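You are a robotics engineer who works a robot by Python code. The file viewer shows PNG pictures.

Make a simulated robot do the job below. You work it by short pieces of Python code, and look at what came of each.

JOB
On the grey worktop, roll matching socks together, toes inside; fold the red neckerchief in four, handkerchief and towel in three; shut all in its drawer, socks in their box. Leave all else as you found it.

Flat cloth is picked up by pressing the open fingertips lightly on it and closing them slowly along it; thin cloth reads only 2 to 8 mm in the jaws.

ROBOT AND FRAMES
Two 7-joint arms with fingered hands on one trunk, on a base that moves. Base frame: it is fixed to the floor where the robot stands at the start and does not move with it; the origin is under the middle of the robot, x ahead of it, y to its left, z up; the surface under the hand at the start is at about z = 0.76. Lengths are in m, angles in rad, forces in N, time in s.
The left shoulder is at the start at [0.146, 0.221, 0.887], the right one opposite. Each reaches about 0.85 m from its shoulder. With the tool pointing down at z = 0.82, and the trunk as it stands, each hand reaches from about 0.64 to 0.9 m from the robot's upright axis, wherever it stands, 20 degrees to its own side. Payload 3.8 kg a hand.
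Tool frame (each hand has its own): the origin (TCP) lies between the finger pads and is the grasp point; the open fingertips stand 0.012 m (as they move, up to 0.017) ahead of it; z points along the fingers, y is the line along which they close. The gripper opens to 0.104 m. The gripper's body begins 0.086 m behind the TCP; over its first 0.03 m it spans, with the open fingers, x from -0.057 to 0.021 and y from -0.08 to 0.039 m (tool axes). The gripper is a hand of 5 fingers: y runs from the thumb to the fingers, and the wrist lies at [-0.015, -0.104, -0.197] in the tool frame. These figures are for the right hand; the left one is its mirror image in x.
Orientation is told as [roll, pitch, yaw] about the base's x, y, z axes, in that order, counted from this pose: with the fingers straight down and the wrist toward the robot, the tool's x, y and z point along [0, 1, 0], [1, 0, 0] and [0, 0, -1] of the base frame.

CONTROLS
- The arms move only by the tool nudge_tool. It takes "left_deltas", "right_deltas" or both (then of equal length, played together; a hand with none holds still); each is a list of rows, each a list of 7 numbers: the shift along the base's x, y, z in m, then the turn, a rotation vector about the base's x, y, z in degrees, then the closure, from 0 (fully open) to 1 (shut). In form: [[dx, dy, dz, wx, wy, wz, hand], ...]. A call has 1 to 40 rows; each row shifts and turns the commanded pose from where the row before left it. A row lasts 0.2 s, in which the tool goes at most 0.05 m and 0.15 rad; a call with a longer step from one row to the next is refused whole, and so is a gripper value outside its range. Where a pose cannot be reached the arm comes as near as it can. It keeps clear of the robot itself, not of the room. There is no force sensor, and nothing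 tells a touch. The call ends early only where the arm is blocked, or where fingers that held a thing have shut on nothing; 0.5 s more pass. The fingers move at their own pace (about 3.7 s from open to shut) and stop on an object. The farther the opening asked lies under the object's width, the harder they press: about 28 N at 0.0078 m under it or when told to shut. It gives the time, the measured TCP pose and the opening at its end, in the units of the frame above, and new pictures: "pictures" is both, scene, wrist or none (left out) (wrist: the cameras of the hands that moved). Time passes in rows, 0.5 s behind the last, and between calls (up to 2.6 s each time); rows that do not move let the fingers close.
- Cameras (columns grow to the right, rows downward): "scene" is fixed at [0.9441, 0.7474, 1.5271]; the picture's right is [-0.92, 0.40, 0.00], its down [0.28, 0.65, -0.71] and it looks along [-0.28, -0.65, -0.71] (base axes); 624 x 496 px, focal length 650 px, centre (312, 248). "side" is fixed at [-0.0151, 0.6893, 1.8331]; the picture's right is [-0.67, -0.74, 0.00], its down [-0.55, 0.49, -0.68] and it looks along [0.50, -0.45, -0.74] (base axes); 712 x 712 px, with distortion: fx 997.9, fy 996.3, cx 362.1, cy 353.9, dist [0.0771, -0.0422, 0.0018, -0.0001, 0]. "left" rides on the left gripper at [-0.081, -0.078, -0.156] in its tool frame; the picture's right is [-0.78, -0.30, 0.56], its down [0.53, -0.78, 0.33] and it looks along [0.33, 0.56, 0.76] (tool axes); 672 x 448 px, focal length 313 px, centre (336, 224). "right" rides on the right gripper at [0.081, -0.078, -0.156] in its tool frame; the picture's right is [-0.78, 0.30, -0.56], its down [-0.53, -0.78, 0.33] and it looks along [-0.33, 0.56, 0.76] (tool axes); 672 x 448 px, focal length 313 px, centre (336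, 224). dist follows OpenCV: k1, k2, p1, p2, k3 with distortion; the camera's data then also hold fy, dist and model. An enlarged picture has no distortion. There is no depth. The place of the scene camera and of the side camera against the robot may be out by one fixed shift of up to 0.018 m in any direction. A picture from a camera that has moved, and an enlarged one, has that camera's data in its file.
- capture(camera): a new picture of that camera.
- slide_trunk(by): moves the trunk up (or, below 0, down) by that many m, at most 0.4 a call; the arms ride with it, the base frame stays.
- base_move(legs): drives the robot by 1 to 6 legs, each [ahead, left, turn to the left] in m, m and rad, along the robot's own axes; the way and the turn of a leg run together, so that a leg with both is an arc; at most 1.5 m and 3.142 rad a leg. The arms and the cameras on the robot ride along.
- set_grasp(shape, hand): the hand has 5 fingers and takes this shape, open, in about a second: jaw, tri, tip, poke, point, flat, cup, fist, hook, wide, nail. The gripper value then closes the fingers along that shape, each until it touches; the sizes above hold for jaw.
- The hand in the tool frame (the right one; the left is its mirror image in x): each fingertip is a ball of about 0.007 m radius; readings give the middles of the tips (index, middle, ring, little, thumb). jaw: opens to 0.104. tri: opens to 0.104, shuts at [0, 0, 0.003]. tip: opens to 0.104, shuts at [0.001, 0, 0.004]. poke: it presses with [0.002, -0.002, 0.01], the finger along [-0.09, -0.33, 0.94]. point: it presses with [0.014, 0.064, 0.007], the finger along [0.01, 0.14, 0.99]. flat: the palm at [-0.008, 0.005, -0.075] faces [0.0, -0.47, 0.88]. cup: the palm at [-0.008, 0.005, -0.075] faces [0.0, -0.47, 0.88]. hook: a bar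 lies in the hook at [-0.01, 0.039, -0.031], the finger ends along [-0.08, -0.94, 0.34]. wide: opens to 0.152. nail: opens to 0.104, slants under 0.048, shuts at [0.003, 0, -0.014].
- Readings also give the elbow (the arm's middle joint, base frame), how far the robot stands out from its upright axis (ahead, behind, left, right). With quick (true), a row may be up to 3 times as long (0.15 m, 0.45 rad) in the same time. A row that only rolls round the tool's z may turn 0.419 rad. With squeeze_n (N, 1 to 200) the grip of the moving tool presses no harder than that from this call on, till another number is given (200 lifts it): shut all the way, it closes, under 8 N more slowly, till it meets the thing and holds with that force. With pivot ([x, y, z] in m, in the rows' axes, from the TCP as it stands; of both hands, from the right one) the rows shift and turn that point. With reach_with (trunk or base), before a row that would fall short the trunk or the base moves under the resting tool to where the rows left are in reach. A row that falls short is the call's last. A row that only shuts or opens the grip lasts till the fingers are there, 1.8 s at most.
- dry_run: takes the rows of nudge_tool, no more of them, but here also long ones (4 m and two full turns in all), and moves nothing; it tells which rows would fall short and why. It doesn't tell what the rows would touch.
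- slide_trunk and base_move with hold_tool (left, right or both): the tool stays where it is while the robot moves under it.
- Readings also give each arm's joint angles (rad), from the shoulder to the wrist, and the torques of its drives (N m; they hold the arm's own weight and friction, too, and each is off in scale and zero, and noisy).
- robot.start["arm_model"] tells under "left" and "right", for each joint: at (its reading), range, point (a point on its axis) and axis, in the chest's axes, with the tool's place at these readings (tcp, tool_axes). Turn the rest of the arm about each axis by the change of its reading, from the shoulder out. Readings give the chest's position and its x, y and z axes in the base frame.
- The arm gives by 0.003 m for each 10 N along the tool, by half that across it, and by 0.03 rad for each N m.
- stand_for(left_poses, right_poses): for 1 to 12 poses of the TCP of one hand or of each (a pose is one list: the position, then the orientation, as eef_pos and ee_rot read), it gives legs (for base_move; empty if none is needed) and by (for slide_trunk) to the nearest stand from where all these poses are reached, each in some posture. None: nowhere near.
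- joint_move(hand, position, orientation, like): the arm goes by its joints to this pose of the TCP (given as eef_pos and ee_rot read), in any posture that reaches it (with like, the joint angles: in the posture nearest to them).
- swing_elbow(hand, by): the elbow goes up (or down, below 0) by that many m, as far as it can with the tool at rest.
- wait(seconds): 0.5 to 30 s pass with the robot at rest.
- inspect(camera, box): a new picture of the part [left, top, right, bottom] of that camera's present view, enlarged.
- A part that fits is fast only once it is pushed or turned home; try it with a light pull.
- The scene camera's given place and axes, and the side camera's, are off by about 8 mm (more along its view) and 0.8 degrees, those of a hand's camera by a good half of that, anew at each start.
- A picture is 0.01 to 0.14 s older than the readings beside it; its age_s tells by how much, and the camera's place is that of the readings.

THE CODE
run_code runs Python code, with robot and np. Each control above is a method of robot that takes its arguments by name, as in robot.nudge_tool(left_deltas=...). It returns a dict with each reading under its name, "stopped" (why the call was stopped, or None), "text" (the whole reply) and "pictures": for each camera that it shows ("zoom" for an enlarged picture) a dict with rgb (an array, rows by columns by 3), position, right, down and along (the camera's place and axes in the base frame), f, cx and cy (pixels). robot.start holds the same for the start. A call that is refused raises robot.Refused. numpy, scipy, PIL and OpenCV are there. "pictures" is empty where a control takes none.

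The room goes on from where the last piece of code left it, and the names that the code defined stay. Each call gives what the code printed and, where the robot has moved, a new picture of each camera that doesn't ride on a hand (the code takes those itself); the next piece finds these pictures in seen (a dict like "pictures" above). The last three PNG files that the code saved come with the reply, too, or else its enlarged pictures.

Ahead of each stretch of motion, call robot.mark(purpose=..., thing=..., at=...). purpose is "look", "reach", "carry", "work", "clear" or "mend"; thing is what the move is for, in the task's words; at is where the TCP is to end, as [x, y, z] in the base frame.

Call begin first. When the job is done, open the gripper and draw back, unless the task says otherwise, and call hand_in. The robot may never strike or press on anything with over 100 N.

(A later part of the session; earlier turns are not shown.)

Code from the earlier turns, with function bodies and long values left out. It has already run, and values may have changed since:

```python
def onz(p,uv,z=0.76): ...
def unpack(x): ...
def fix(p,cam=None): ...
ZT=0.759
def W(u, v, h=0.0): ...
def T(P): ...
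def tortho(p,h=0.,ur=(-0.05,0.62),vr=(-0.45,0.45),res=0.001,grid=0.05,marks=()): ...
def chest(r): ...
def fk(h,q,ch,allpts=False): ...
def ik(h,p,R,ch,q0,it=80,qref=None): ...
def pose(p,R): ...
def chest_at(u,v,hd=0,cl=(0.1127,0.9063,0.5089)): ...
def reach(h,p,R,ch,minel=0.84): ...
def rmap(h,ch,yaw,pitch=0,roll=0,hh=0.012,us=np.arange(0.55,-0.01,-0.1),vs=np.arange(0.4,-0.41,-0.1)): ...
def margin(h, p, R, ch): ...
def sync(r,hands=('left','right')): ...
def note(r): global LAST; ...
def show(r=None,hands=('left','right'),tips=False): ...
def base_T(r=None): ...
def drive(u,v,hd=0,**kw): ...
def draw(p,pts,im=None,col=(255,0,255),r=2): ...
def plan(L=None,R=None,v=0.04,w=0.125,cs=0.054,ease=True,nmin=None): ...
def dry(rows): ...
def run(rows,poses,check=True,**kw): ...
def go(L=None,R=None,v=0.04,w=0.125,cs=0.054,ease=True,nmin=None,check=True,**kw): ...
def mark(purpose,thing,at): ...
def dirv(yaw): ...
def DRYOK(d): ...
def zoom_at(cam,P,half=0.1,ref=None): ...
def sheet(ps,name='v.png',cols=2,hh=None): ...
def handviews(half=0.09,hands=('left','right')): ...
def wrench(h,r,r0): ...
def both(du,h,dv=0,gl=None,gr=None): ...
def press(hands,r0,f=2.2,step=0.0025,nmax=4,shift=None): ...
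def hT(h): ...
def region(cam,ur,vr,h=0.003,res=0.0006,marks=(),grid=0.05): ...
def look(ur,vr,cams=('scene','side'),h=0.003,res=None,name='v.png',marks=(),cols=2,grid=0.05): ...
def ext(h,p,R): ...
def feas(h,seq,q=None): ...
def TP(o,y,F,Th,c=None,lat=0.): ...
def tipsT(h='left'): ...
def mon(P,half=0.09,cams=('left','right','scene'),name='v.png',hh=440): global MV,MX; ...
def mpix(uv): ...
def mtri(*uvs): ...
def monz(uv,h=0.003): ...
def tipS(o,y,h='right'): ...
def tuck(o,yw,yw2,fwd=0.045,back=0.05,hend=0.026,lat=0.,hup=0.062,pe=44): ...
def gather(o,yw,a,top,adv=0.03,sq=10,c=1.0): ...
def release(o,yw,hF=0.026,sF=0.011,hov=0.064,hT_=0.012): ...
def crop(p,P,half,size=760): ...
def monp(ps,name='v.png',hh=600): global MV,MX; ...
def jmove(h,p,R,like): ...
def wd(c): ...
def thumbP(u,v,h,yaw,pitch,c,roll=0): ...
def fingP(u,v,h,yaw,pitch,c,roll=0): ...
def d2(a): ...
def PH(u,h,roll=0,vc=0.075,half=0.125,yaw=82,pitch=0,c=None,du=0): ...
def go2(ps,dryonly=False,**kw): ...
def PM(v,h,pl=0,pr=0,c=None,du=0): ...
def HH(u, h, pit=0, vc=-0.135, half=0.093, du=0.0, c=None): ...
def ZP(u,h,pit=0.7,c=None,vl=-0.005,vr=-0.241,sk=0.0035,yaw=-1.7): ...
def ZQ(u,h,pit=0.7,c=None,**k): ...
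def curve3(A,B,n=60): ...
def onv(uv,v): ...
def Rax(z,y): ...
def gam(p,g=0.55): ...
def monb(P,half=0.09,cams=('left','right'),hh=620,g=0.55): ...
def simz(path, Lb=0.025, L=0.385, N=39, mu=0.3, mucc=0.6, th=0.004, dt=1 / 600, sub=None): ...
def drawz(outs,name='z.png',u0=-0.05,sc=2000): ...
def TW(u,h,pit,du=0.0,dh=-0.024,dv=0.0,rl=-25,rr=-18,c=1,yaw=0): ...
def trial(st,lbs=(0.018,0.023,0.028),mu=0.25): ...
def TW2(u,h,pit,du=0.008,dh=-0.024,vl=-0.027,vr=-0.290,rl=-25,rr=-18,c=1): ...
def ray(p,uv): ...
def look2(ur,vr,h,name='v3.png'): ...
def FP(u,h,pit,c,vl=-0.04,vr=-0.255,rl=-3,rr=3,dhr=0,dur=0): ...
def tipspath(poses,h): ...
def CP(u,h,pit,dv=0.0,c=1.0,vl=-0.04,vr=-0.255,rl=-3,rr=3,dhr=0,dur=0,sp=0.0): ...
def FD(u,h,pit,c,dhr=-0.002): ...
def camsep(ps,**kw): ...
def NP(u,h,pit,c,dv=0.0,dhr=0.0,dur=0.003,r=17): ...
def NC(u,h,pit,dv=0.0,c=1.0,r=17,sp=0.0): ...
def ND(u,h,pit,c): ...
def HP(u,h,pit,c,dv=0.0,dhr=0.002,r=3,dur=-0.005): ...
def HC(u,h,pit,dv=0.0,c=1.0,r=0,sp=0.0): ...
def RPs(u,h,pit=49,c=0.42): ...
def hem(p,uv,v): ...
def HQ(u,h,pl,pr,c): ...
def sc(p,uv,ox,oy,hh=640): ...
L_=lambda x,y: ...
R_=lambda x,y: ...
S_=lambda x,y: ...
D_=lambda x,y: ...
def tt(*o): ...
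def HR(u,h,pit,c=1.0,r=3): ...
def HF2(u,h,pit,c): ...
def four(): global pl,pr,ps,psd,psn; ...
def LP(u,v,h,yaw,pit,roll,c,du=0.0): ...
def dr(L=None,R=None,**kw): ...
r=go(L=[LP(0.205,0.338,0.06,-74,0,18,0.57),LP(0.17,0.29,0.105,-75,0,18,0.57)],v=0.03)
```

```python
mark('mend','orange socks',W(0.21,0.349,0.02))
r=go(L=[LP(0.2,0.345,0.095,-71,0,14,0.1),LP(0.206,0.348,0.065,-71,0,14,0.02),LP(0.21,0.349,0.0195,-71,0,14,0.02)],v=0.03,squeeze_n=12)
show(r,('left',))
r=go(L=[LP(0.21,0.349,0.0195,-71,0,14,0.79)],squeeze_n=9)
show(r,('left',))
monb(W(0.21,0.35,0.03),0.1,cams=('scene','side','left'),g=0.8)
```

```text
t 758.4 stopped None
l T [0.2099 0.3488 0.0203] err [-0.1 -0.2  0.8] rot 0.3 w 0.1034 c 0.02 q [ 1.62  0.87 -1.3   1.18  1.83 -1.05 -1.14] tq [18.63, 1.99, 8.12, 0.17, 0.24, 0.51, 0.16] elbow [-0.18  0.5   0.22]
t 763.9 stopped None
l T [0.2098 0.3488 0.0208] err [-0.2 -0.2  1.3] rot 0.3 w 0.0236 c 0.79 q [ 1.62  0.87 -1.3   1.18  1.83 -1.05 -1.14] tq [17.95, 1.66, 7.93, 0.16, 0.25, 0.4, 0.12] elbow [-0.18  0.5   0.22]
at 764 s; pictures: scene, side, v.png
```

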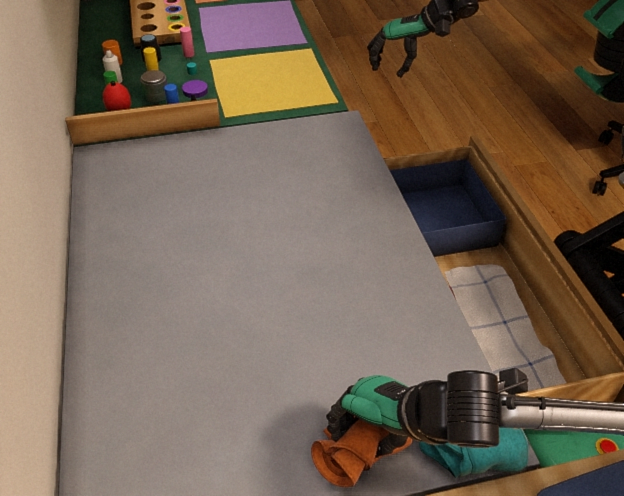

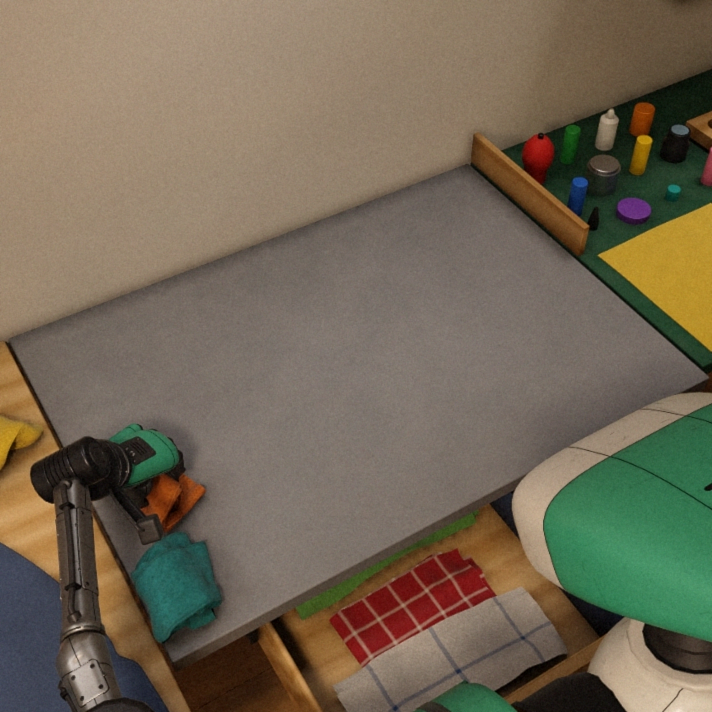

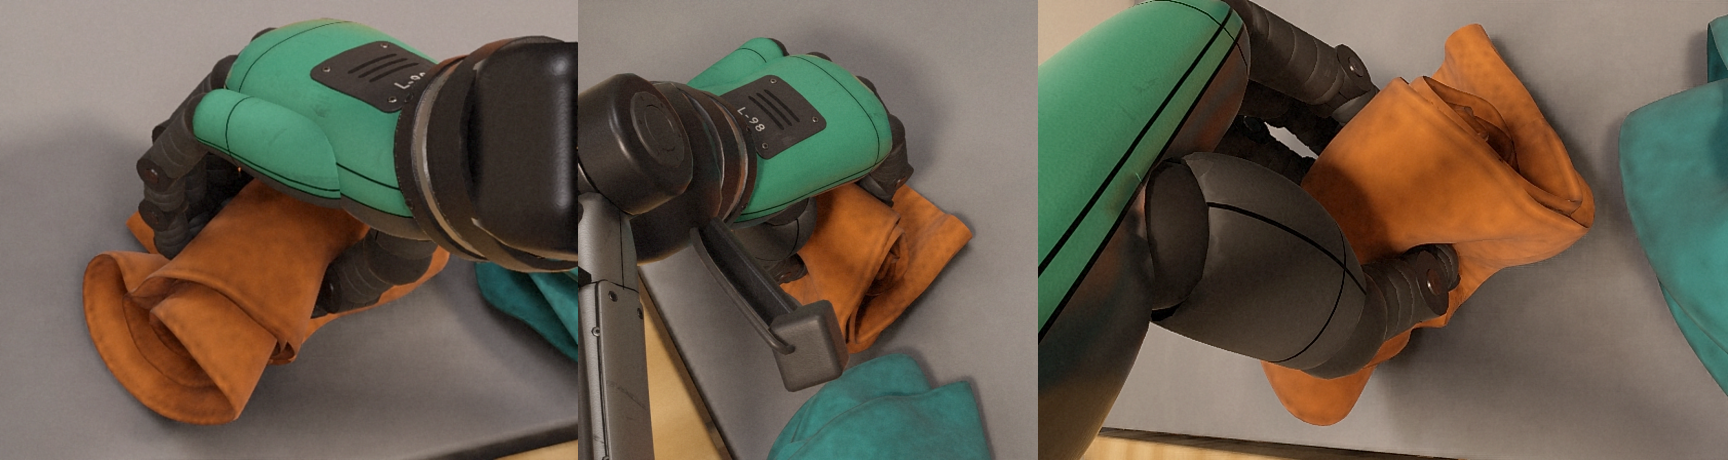

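```python
mark('carry','orange socks',W(-0.04,-0.18,-0.12))
r=go(L=[LP(0.208,0.345,0.05,-71,0,14,0.83),LP(0.195,0.32,0.1,-73,0,15,0.83)],v=0.02)
show(r,('left',))
monb(W(0.195,0.32,0.07),0.11,cams=('scene','side','left'),g=0.8)
```

```text
t 766.2 stopped None
l T [0.1937 0.3197 0.1012] err [-1.3 -0.1  1.2] rot 0.2 w 0.0182 c 0.83 q [ 1.75  0.91 -1.28  1.33  1.82 -1.14 -1.  ] tq [17.72, 0.15, 9.27, -0.66, 0.33, 0.52, 0.02] elbow [-0.18  0.51  0.25]
at 767 s; pictures: scene, side, v.png
```

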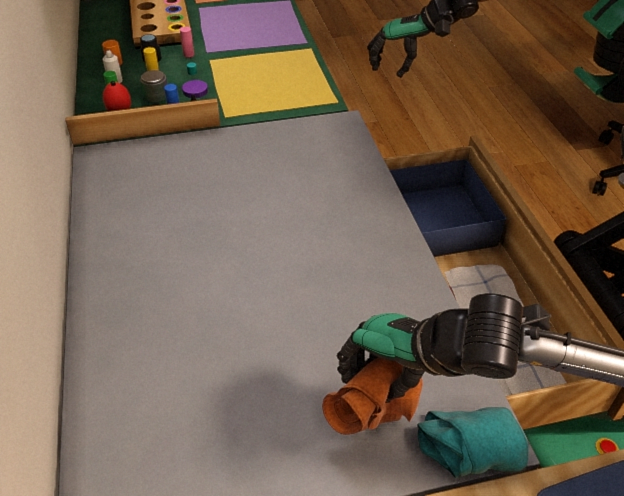

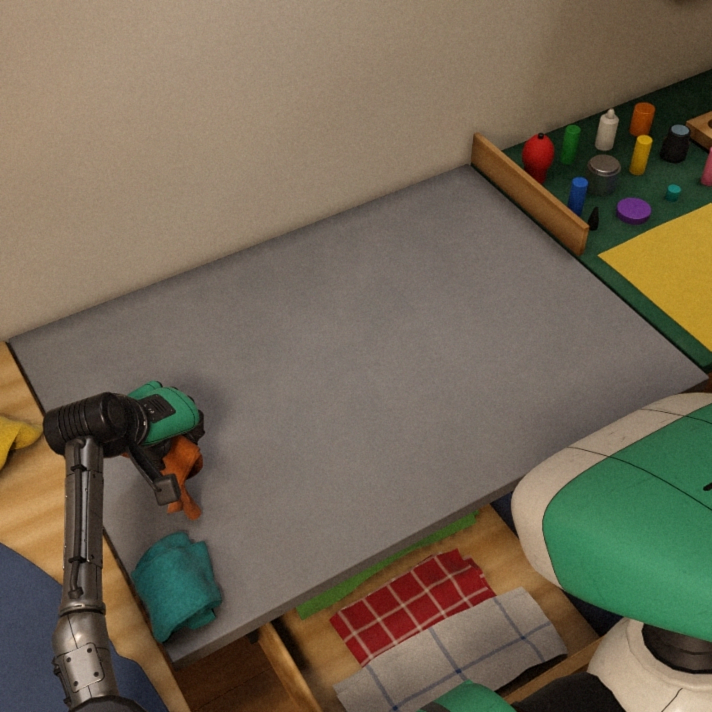

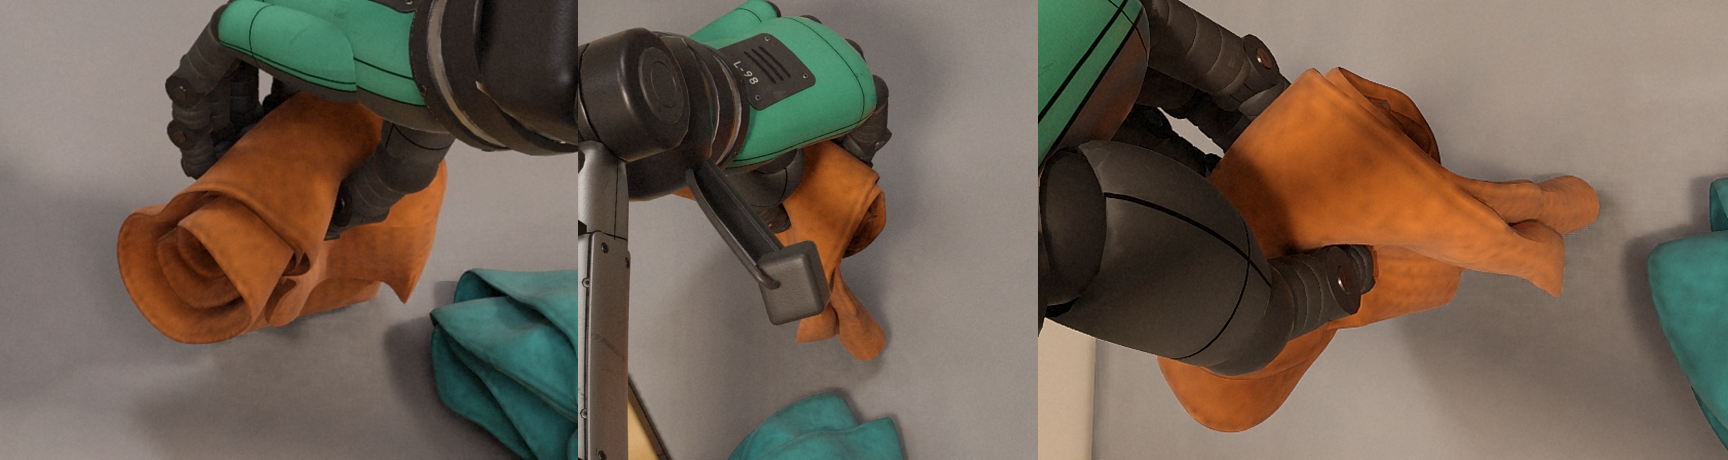

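```python
print('flap tip',mtri((872,357),(1593,207)))
print('flap corner2',mtri((800,340),(1560,296),(404,302)))
cy=[LP(0.13,0.17,0.12,-78,0,16,0.83),LP(-0.02,-0.08,0.115,-82,0,18,0.83),LP(-0.088,-0.19,0.06,-84,0,20,0.83)]
dn=[LP(-0.092,-0.24,0.0,-84,0,20,0.83),LP(-0.092,-0.24,-0.04,-84,0,20,0.83),LP(-0.086,-0.205,-0.075,-84,-3,23,0.83),LP(-0.055,-0.178,-0.102,-84,-6,26,0.83),LP(-0.034,-0.168,-0.118,-84,-8,27,0.83)]
d=dr(cy+dn,v=0.04)
if DRYOK(d):
    r=go(L=cy,v=0.04)
    show(r,('left',))
    ps=[robot.capture(camera='left')['pictures']['left'],robot.inspect(camera='scene',box=[360,90,560,300])['pictures']['zoom']]
    sheet([gam(ps[0],0.5),gam(ps[1],0.6)],'s.png',2,640)
```

```text
flap tip (array([0.153 , 0.3159, 0.0119]), [0.0023, 0.0023])
flap corner2 (array([0.1556, 0.3458, 0.046 ]), [0.0016, 0.0017, 0.0003])
23 True 
t 771.3 stopped None
l T [-0.0892 -0.1904  0.0601] err [-1.3 -0.2  0.1] rot 0.2 w 0.0152 c 0.83 q [ 1.85 -0.12 -1.59  1.7   0.99 -1.08  0.39] tq [13.87, -0.05, 9.34, -0.7, -0.58, 0.55, 0.08] elbow [-0.1   0.23  0.26]
at 772 s; pictures: scene, side, s.png
```

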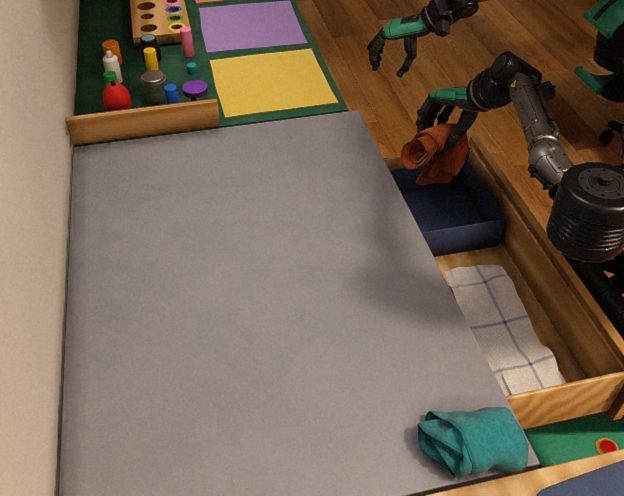

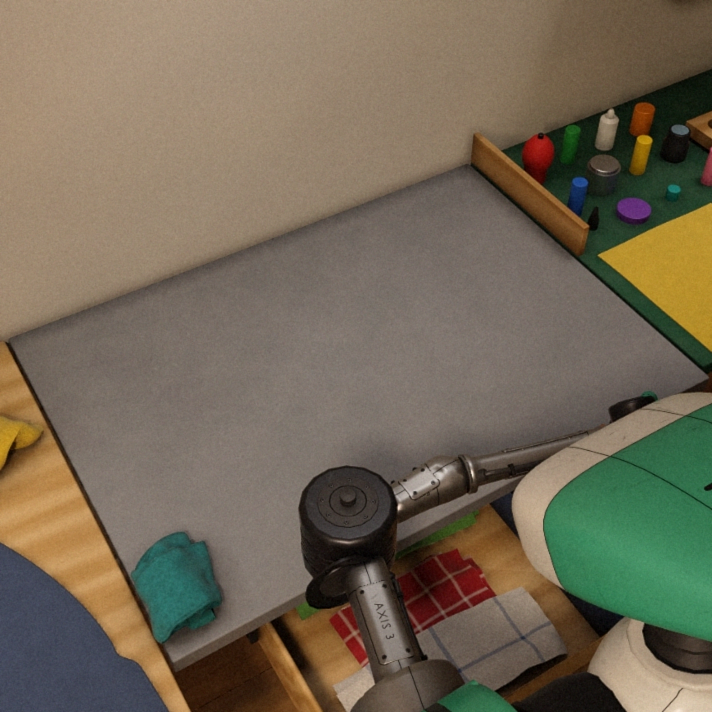

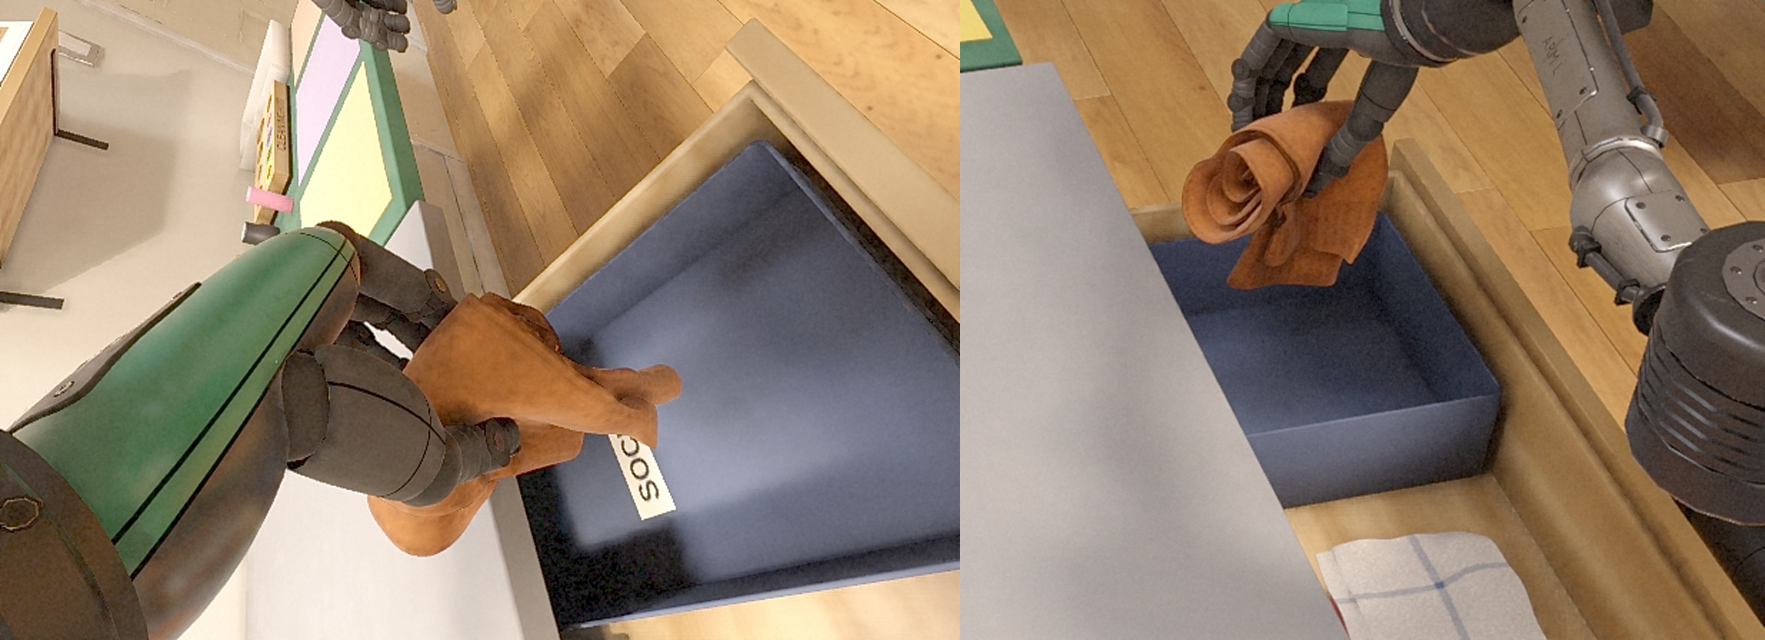

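```python
pl=fix(ps[0],'left'); psn=fix(ps[1],'scene'); pside=fix(robot.capture(camera='side')['pictures']['side'],'side')
L2=lambda x,y:(pl,sc(pl,(x,y),0,0)); S2=lambda x,y:(psn,sc(psn,(x,y),960,0))
print('label top-left'); tt(L2(642,520),(pside,(541,516)))
print('label bottom-left'); tt(L2(676,512),(pside,(552,532)))
print('front right rim corner'); tt(L2(762,141),S2(1383,210))
for xy in [(1497,397),(1250,435)]: print('left rim',T(onz(*S2(*xy),ZT-0.07)).round(3))
for xy in [(560,628),(700,600),(950,565),(560,300),(700,185)]: print('rim',T(onz(*L2(*xy),ZT-0.07)).round(3))
print('roll far end'); tt(L2(425,556),S2(1215,240))
print('flap tip'); tt(L2(678,385),S2(1335,284))
z=robot.inspect(camera='left',box=[330,200,672,448])['pictures']['zoom']
sheet([gam(z,0.4)],'s.png',1,700)
```

```text
label top-left
[ 0.001 -0.142 -0.145] [0.0008, 0.0008]
label bottom-left
[-0.026 -0.14  -0.148] [0.001, 0.001]
front right rim corner
[-0.209 -0.284 -0.068] [0.0002, 0.0002]
left rim [-0.203 -0.086 -0.07 ]
left rim [-0.038 -0.089 -0.07 ]
rim [ 0.041 -0.095 -0.07 ]
rim [-0.065 -0.097 -0.07 ]
rim [-0.168 -0.094 -0.07 ]
rim [-0.056 -0.291 -0.07 ]
rim [-0.174 -0.289 -0.07 ]
roll far end
[-0.019 -0.144  0.05 ] [0.0046, 0.0046]
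flap tip
[-0.125 -0.184 -0.037] [0.0033, 0.0033]
at 774 s; pictures: s.png
```

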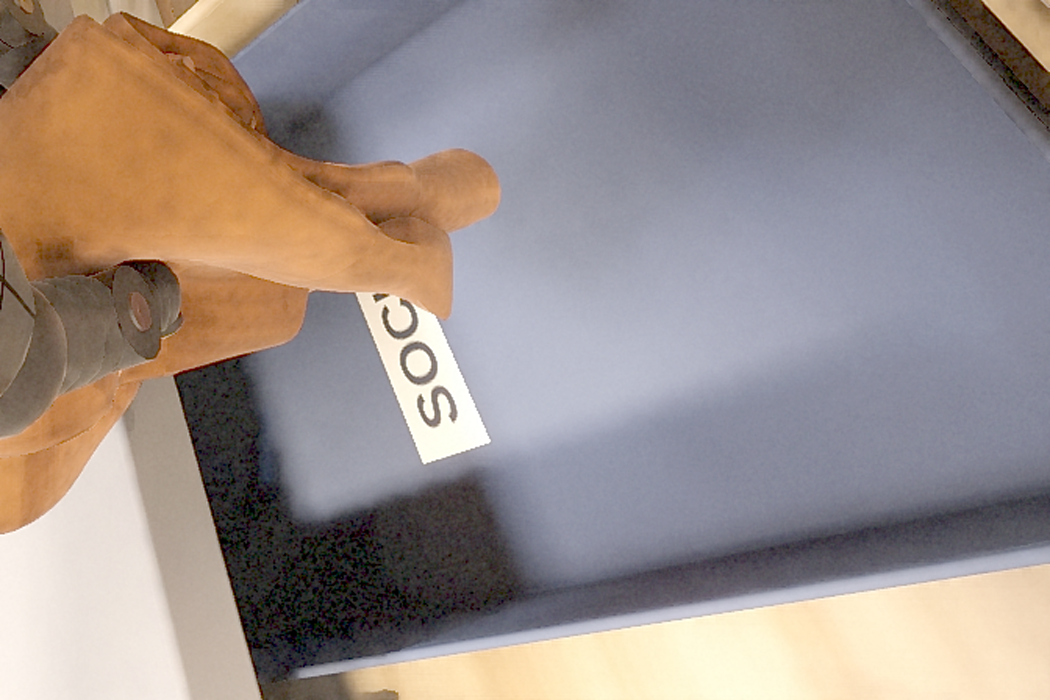

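```python
dn=[LP(-0.092,-0.243,0.0,-87,0,20,0.83),LP(-0.092,-0.245,-0.042,-88,0,20,0.83),LP(-0.084,-0.21,-0.075,-88,-3,23,0.83),LP(-0.056,-0.18,-0.101,-88,-6,27,0.83),LP(-0.03,-0.168,-0.114,-88,-8,30,0.83)]
d=dr(dn,v=0.022,w=0.08)
if DRYOK(d):
    mark('carry','orange socks',W(-0.03,-0.168,-0.114))
    r=go(L=dn,v=0.022,w=0.08)
    show(r,('left',))
    ps=[robot.capture(camera='left')['pictures']['left'],robot.inspect(camera='scene',box=[360,90,560,300])['pictures']['zoom']]
    sheet([gam(ps[0],0.5),gam(ps[1],0.6)],'s.png',2,640)
```

```text
13 True 
t 780.3 stopped None
l T [-0.0305 -0.1682 -0.1129] err [-0.6 -0.1  1.1] rot 0.4 w 0.0163 c 0.83 q [ 1.3  -0.12 -1.6   1.43  0.5  -1.04 -0.03] tq [13.96, -5.38, 7.42, 2.38, -0.4, 0.46, 0.13] elbow [-0.14  0.23  0.11]
at 781 s; pictures: scene, side, s.png
```

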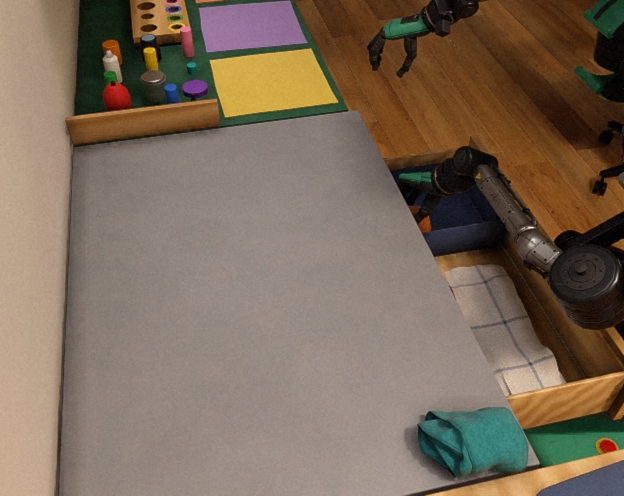

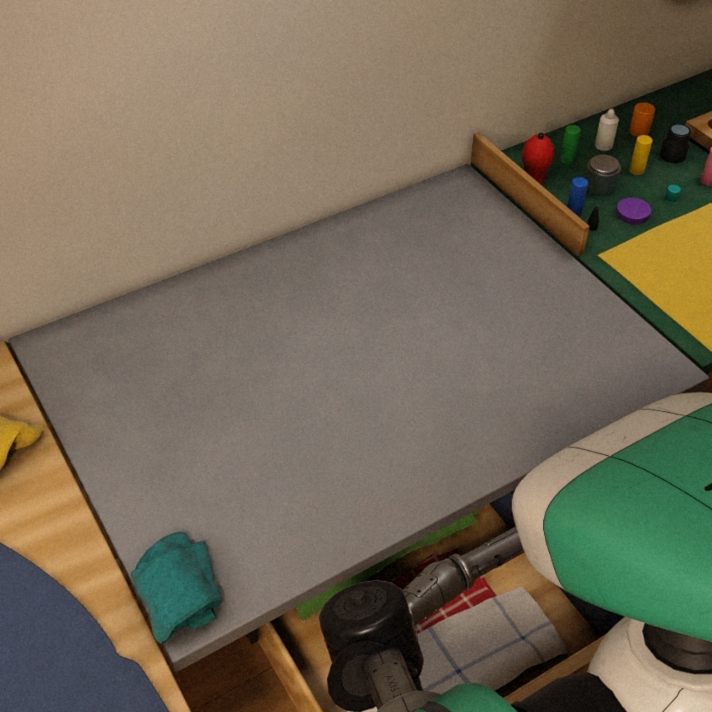

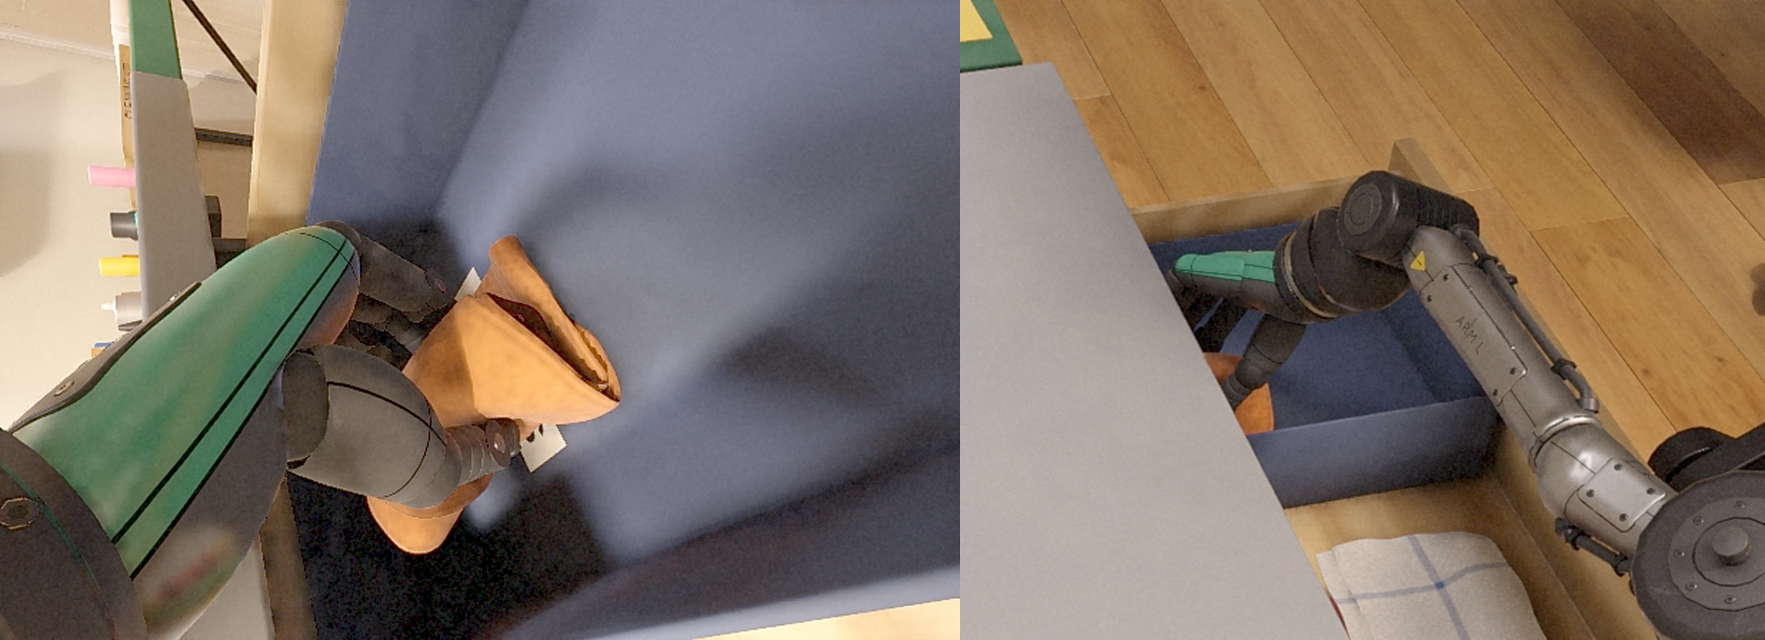

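```python
pl=fix(ps[0],'left')
for xy in [(505,238),(620,398)]: print('flap',T(onz(*L2(*xy),ZT-0.138)).round(3))
mark('clear','orange socks',W(-0.03,-0.178,-0.114))
op=[LP(-0.03,-0.176,-0.115,-88,-14,30,0.7),LP(-0.03,-0.178,-0.113,-88,-8,30,0.3)]
d=dr(op)
if DRYOK(d):
    r=go(L=op,w=0.08)
    show(r,('left',))
    ps=[robot.capture(camera='left')['pictures']['left'],robot.inspect(camera='scene',box=[360,90,560,300])['pictures']['zoom']]
    sheet([gam(ps[0],0.5),gam(ps[1],0.6)],'s.png',2,640)
```

```text
flap [-0.067 -0.226 -0.138]
flap [-0.074 -0.141 -0.138]
11 True 
t 783.4 stopped None
l T [-0.0305 -0.179  -0.1124] err [-0.7 -0.9  0.6] rot 0.3 w 0.0745 c 0.30 q [ 1.3  -0.15 -1.6   1.39  0.49 -1.03 -0.04] tq [13.61, -5.82, 7.21, 1.62, -0.4, 0.41, 0.08] elbow [-0.15  0.22  0.11]
at 784 s; pictures: scene, side, s.png
```

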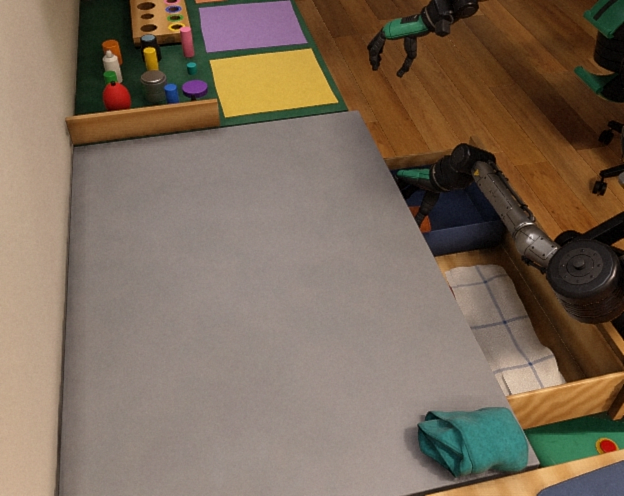

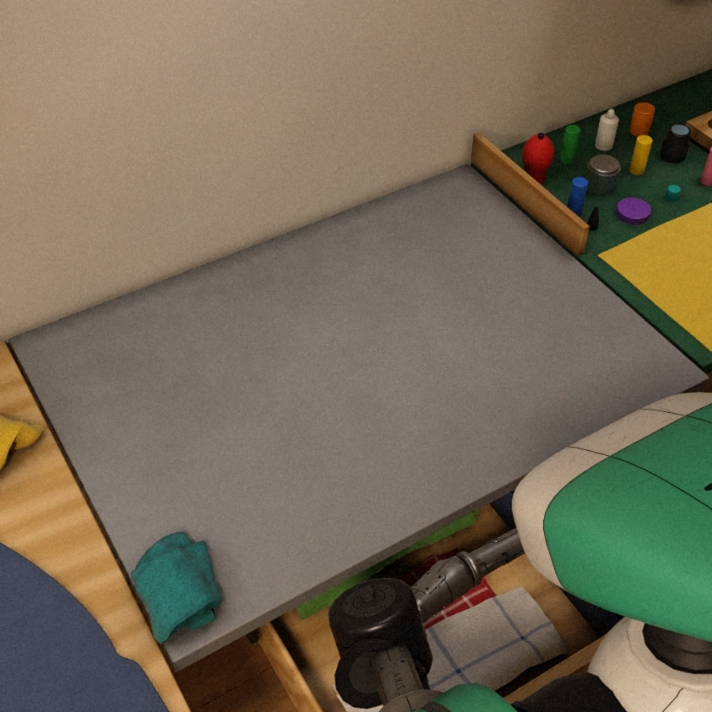

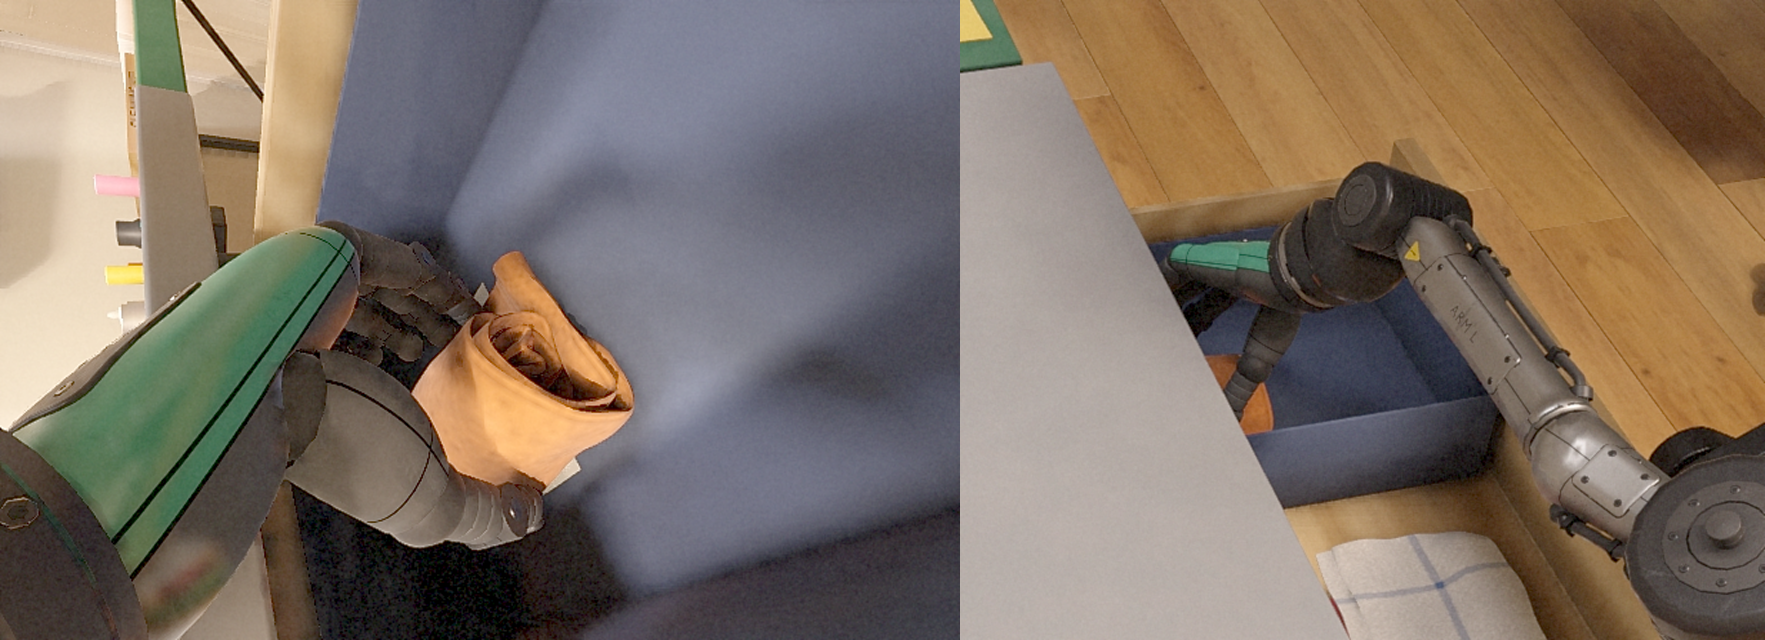

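```python
up=[LP(-0.04,-0.178,-0.095,-88,-6,30,0.2),LP(-0.065,-0.175,-0.05,-88,-3,26,0.15),LP(-0.085,-0.16,0.01,-88,0,20,0.1)]
mark('clear','orange socks',W(-0.085,-0.16,0.01))
r=go(L=up,v=0.025,w=0.08)
show(r,('left',))
ps=[robot.inspect(camera='left',box=[250,130,580,400])['pictures']['zoom'],robot.inspect(camera='right',box=[0,0,672,448])['pictures']['zoom']]
sheet([gam(ps[0],0.5),gam(ps[1],0.6)],'s.png',2,640)
look((-0.02,0.18),(0.3,0.48),cams=('scene','side'),h=0.02,name='o.png',cols=2,grid=0.025)
```

```text
t 785.8 stopped None
l T [-0.0861 -0.1607  0.0115] err [-1.3 -0.5  1.5] rot 0.2 w 0.0965 c 0.10 q [ 1.46 -0.01 -1.45  1.79  0.75 -1.19  0.13] tq [13.28, -3.98, 8.45, 1.17, -0.41, 0.43, 0.09] elbow [-0.12  0.27  0.15]
at 786 s; pictures: scene, side, s.png, o.png
```

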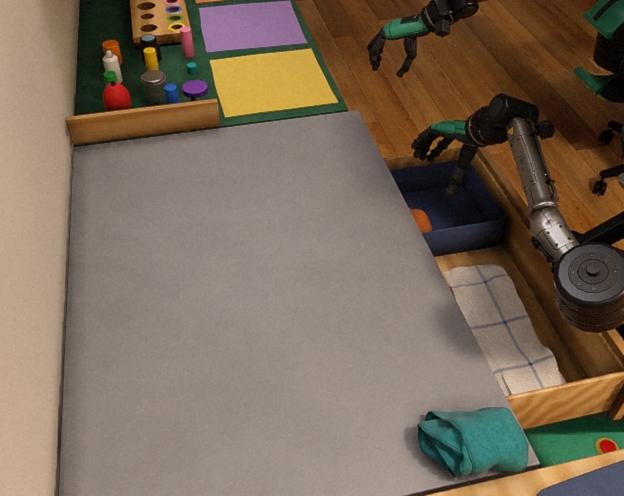

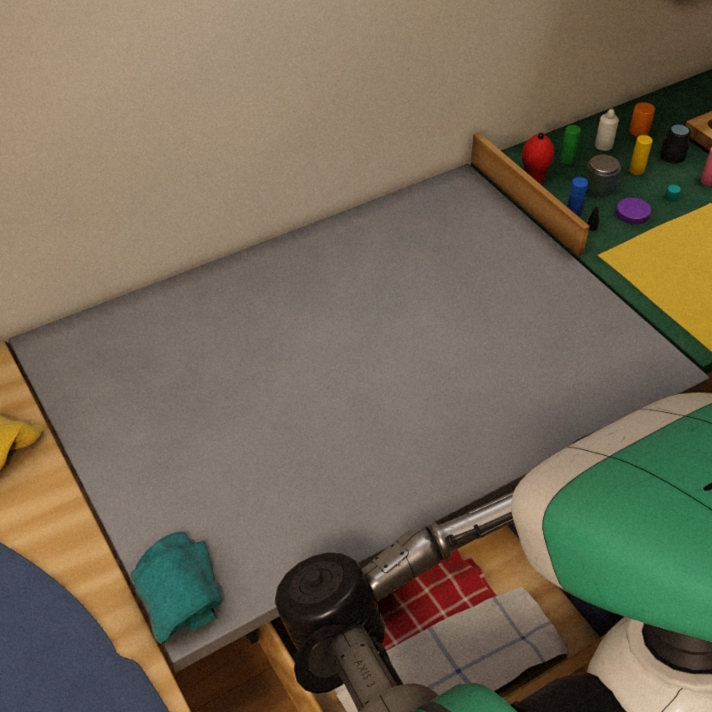

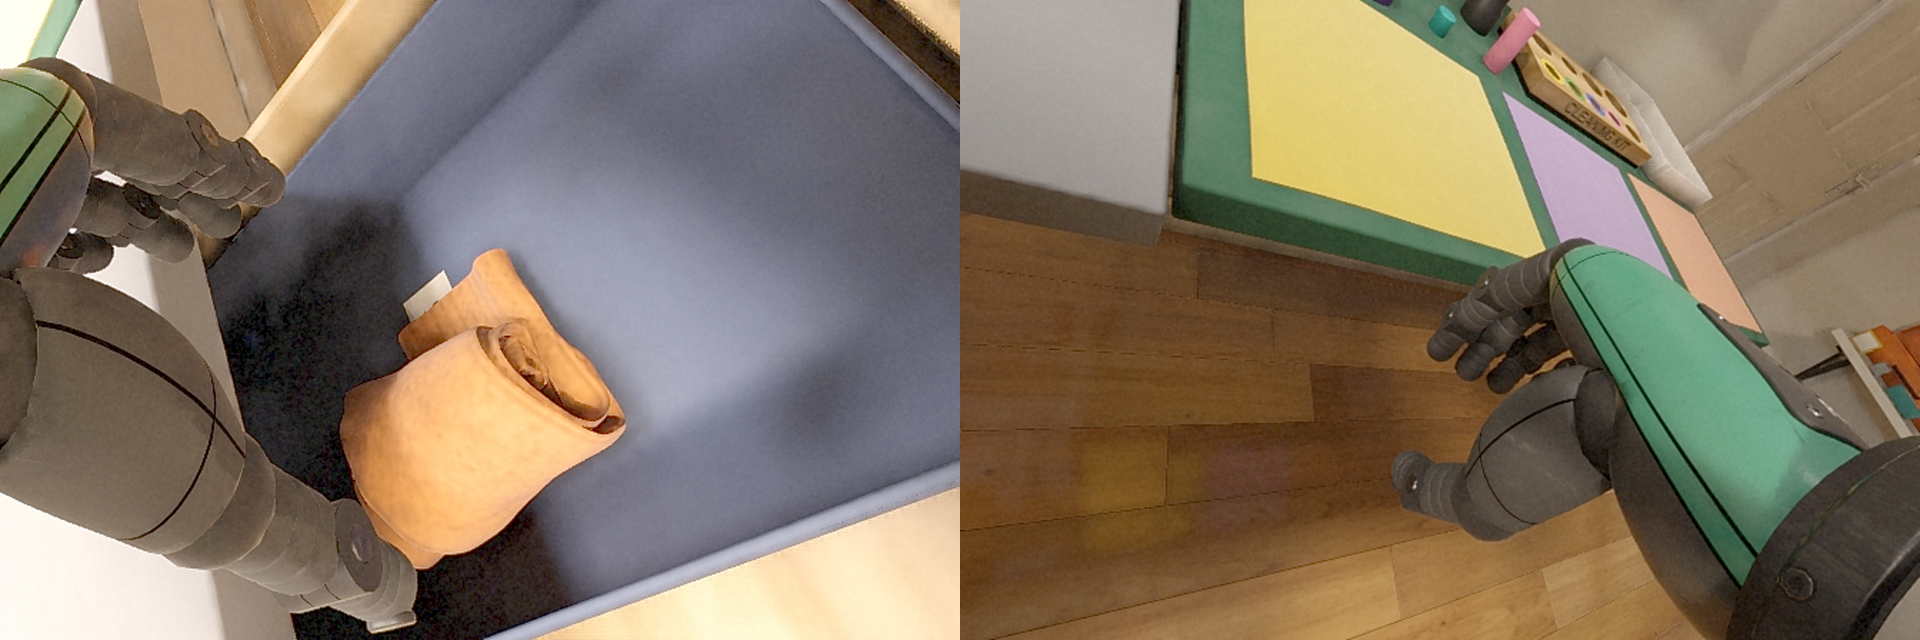

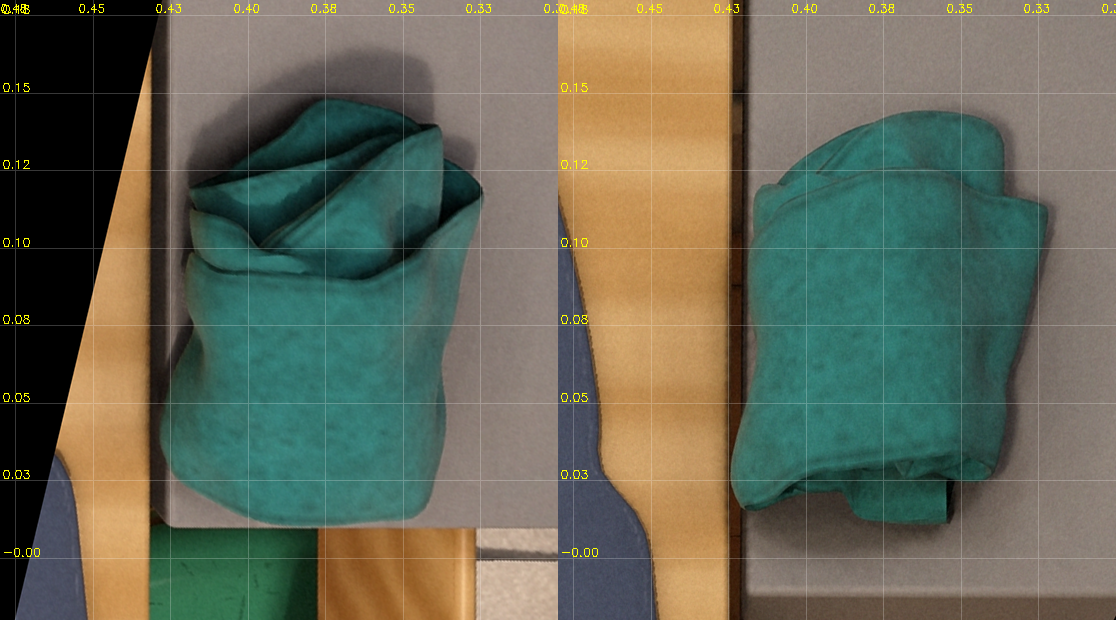

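```python
look((-0.22,0.08),(-0.3,-0.07),cams=('left','left'),h=-0.137,name='o.png',cols=2,grid=0.025)
z=robot.inspect(camera='left',box=[370,225,500,380])['pictures']['zoom']
sheet([gam(z,0.6)],'s.png',1,800)
```

```text
at 786 s; pictures: o.png, s.png
```

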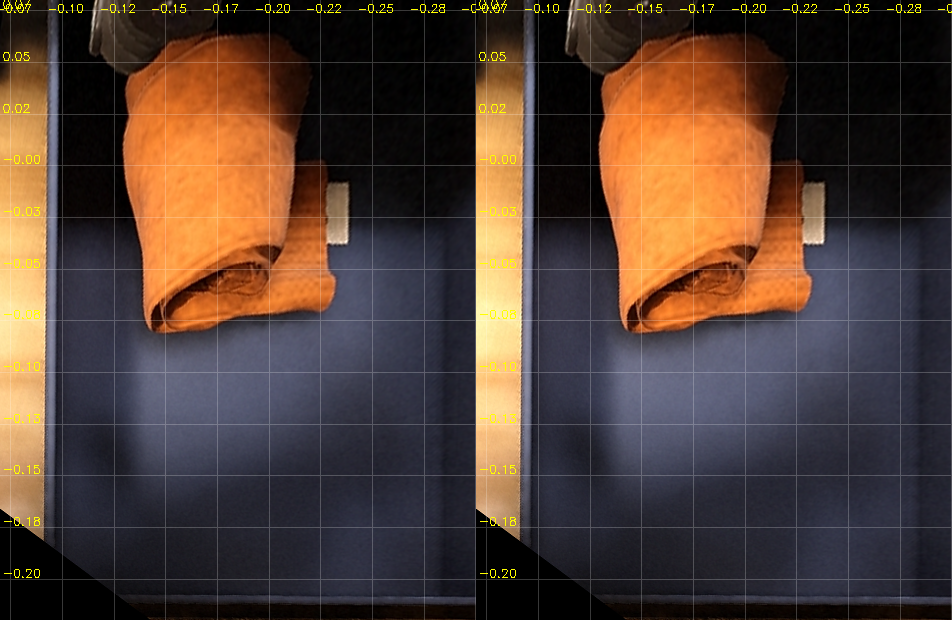

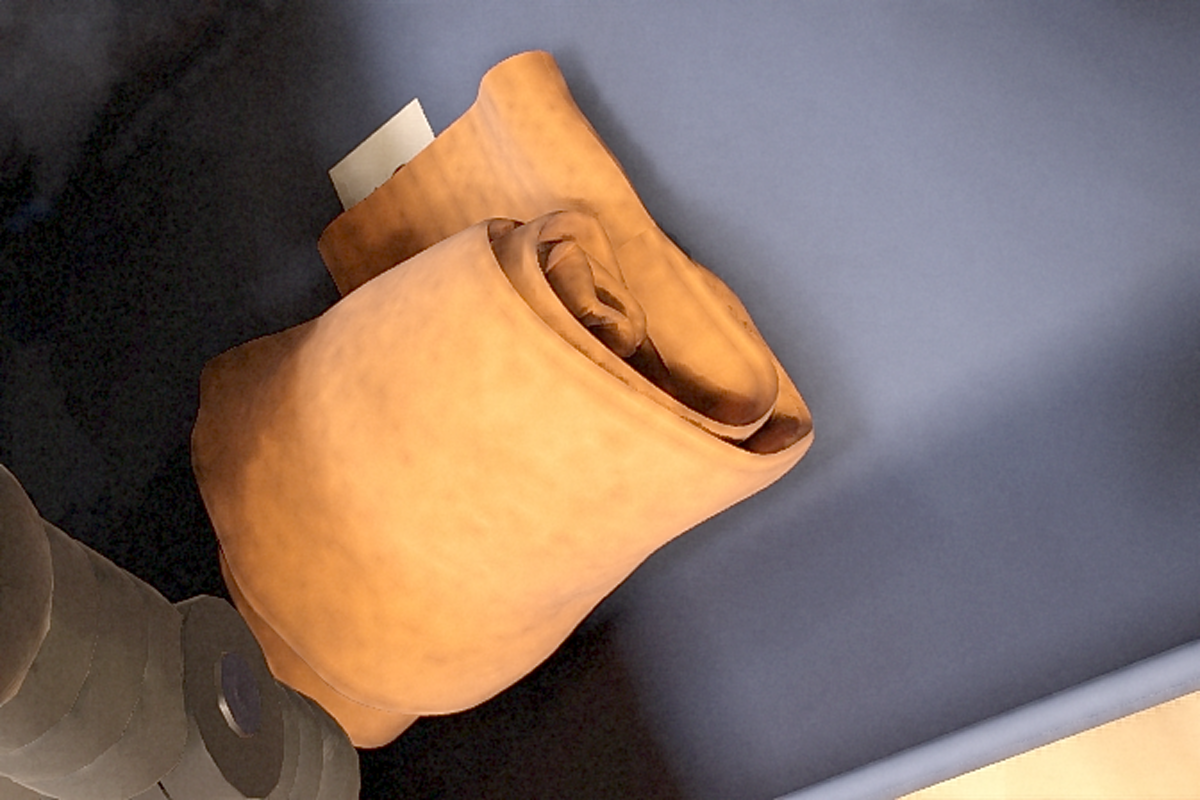

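```python
a=[LP(-0.05,-0.05,0.08,-90,0,14,0.03),LP(0.04,0.25,0.095,-94,0,8,0.0)]
b=[LP(0.066,0.37,0.078,-95,0,6,0.0),LP(0.068,0.377,0.019,-95,0,6,0.0)]
d=dr(a+b)
if DRYOK(d):
    mark('reach','teal socks',W(0.068,0.377,0.019))
    r=go(L=a,v=0.045,squeeze_n=12); show(r,('left',))
    print([k for k in r.keys()])
    monb(W(0.07,0.377,0.02),0.11,cams=('scene','side','left'),g=0.8)
```

```text
17 True 
t 788.9 stopped None
l T [0.0389 0.2498 0.0956] err [-1.1 -0.   0.6] rot 0.3 w 0.0992 c 0.00 q [ 1.36  1.02 -0.85  1.84  1.83 -1.4  -0.95] tq [14.61, 2.31, 7.86, 0.12, 0.23, 0.4, 0.18] elbow [-0.22  0.54  0.19]
['stopped', 'text', 'time', 'left_eef_pos', 'left_ee_rot', 'left_grip_width', 'left_shape', 'left_fingertips', 'left_joint angles', 'left_joint torques', 'left_elbow', 'right_eef_pos', 'right_ee_rot', 'right_grip_width', 'right_shape', 'right_fingertips', 'right_joint angles', 'right_joint torques', 'right_elbow', "left joints allow a turn about the tool's z of", 'trunk travel left (down, up)', 'robot x, y, heading', 'stands out', 'chest position', 'chest axes', 'pictures']
at 789 s; pictures: scene, side, v.png
```

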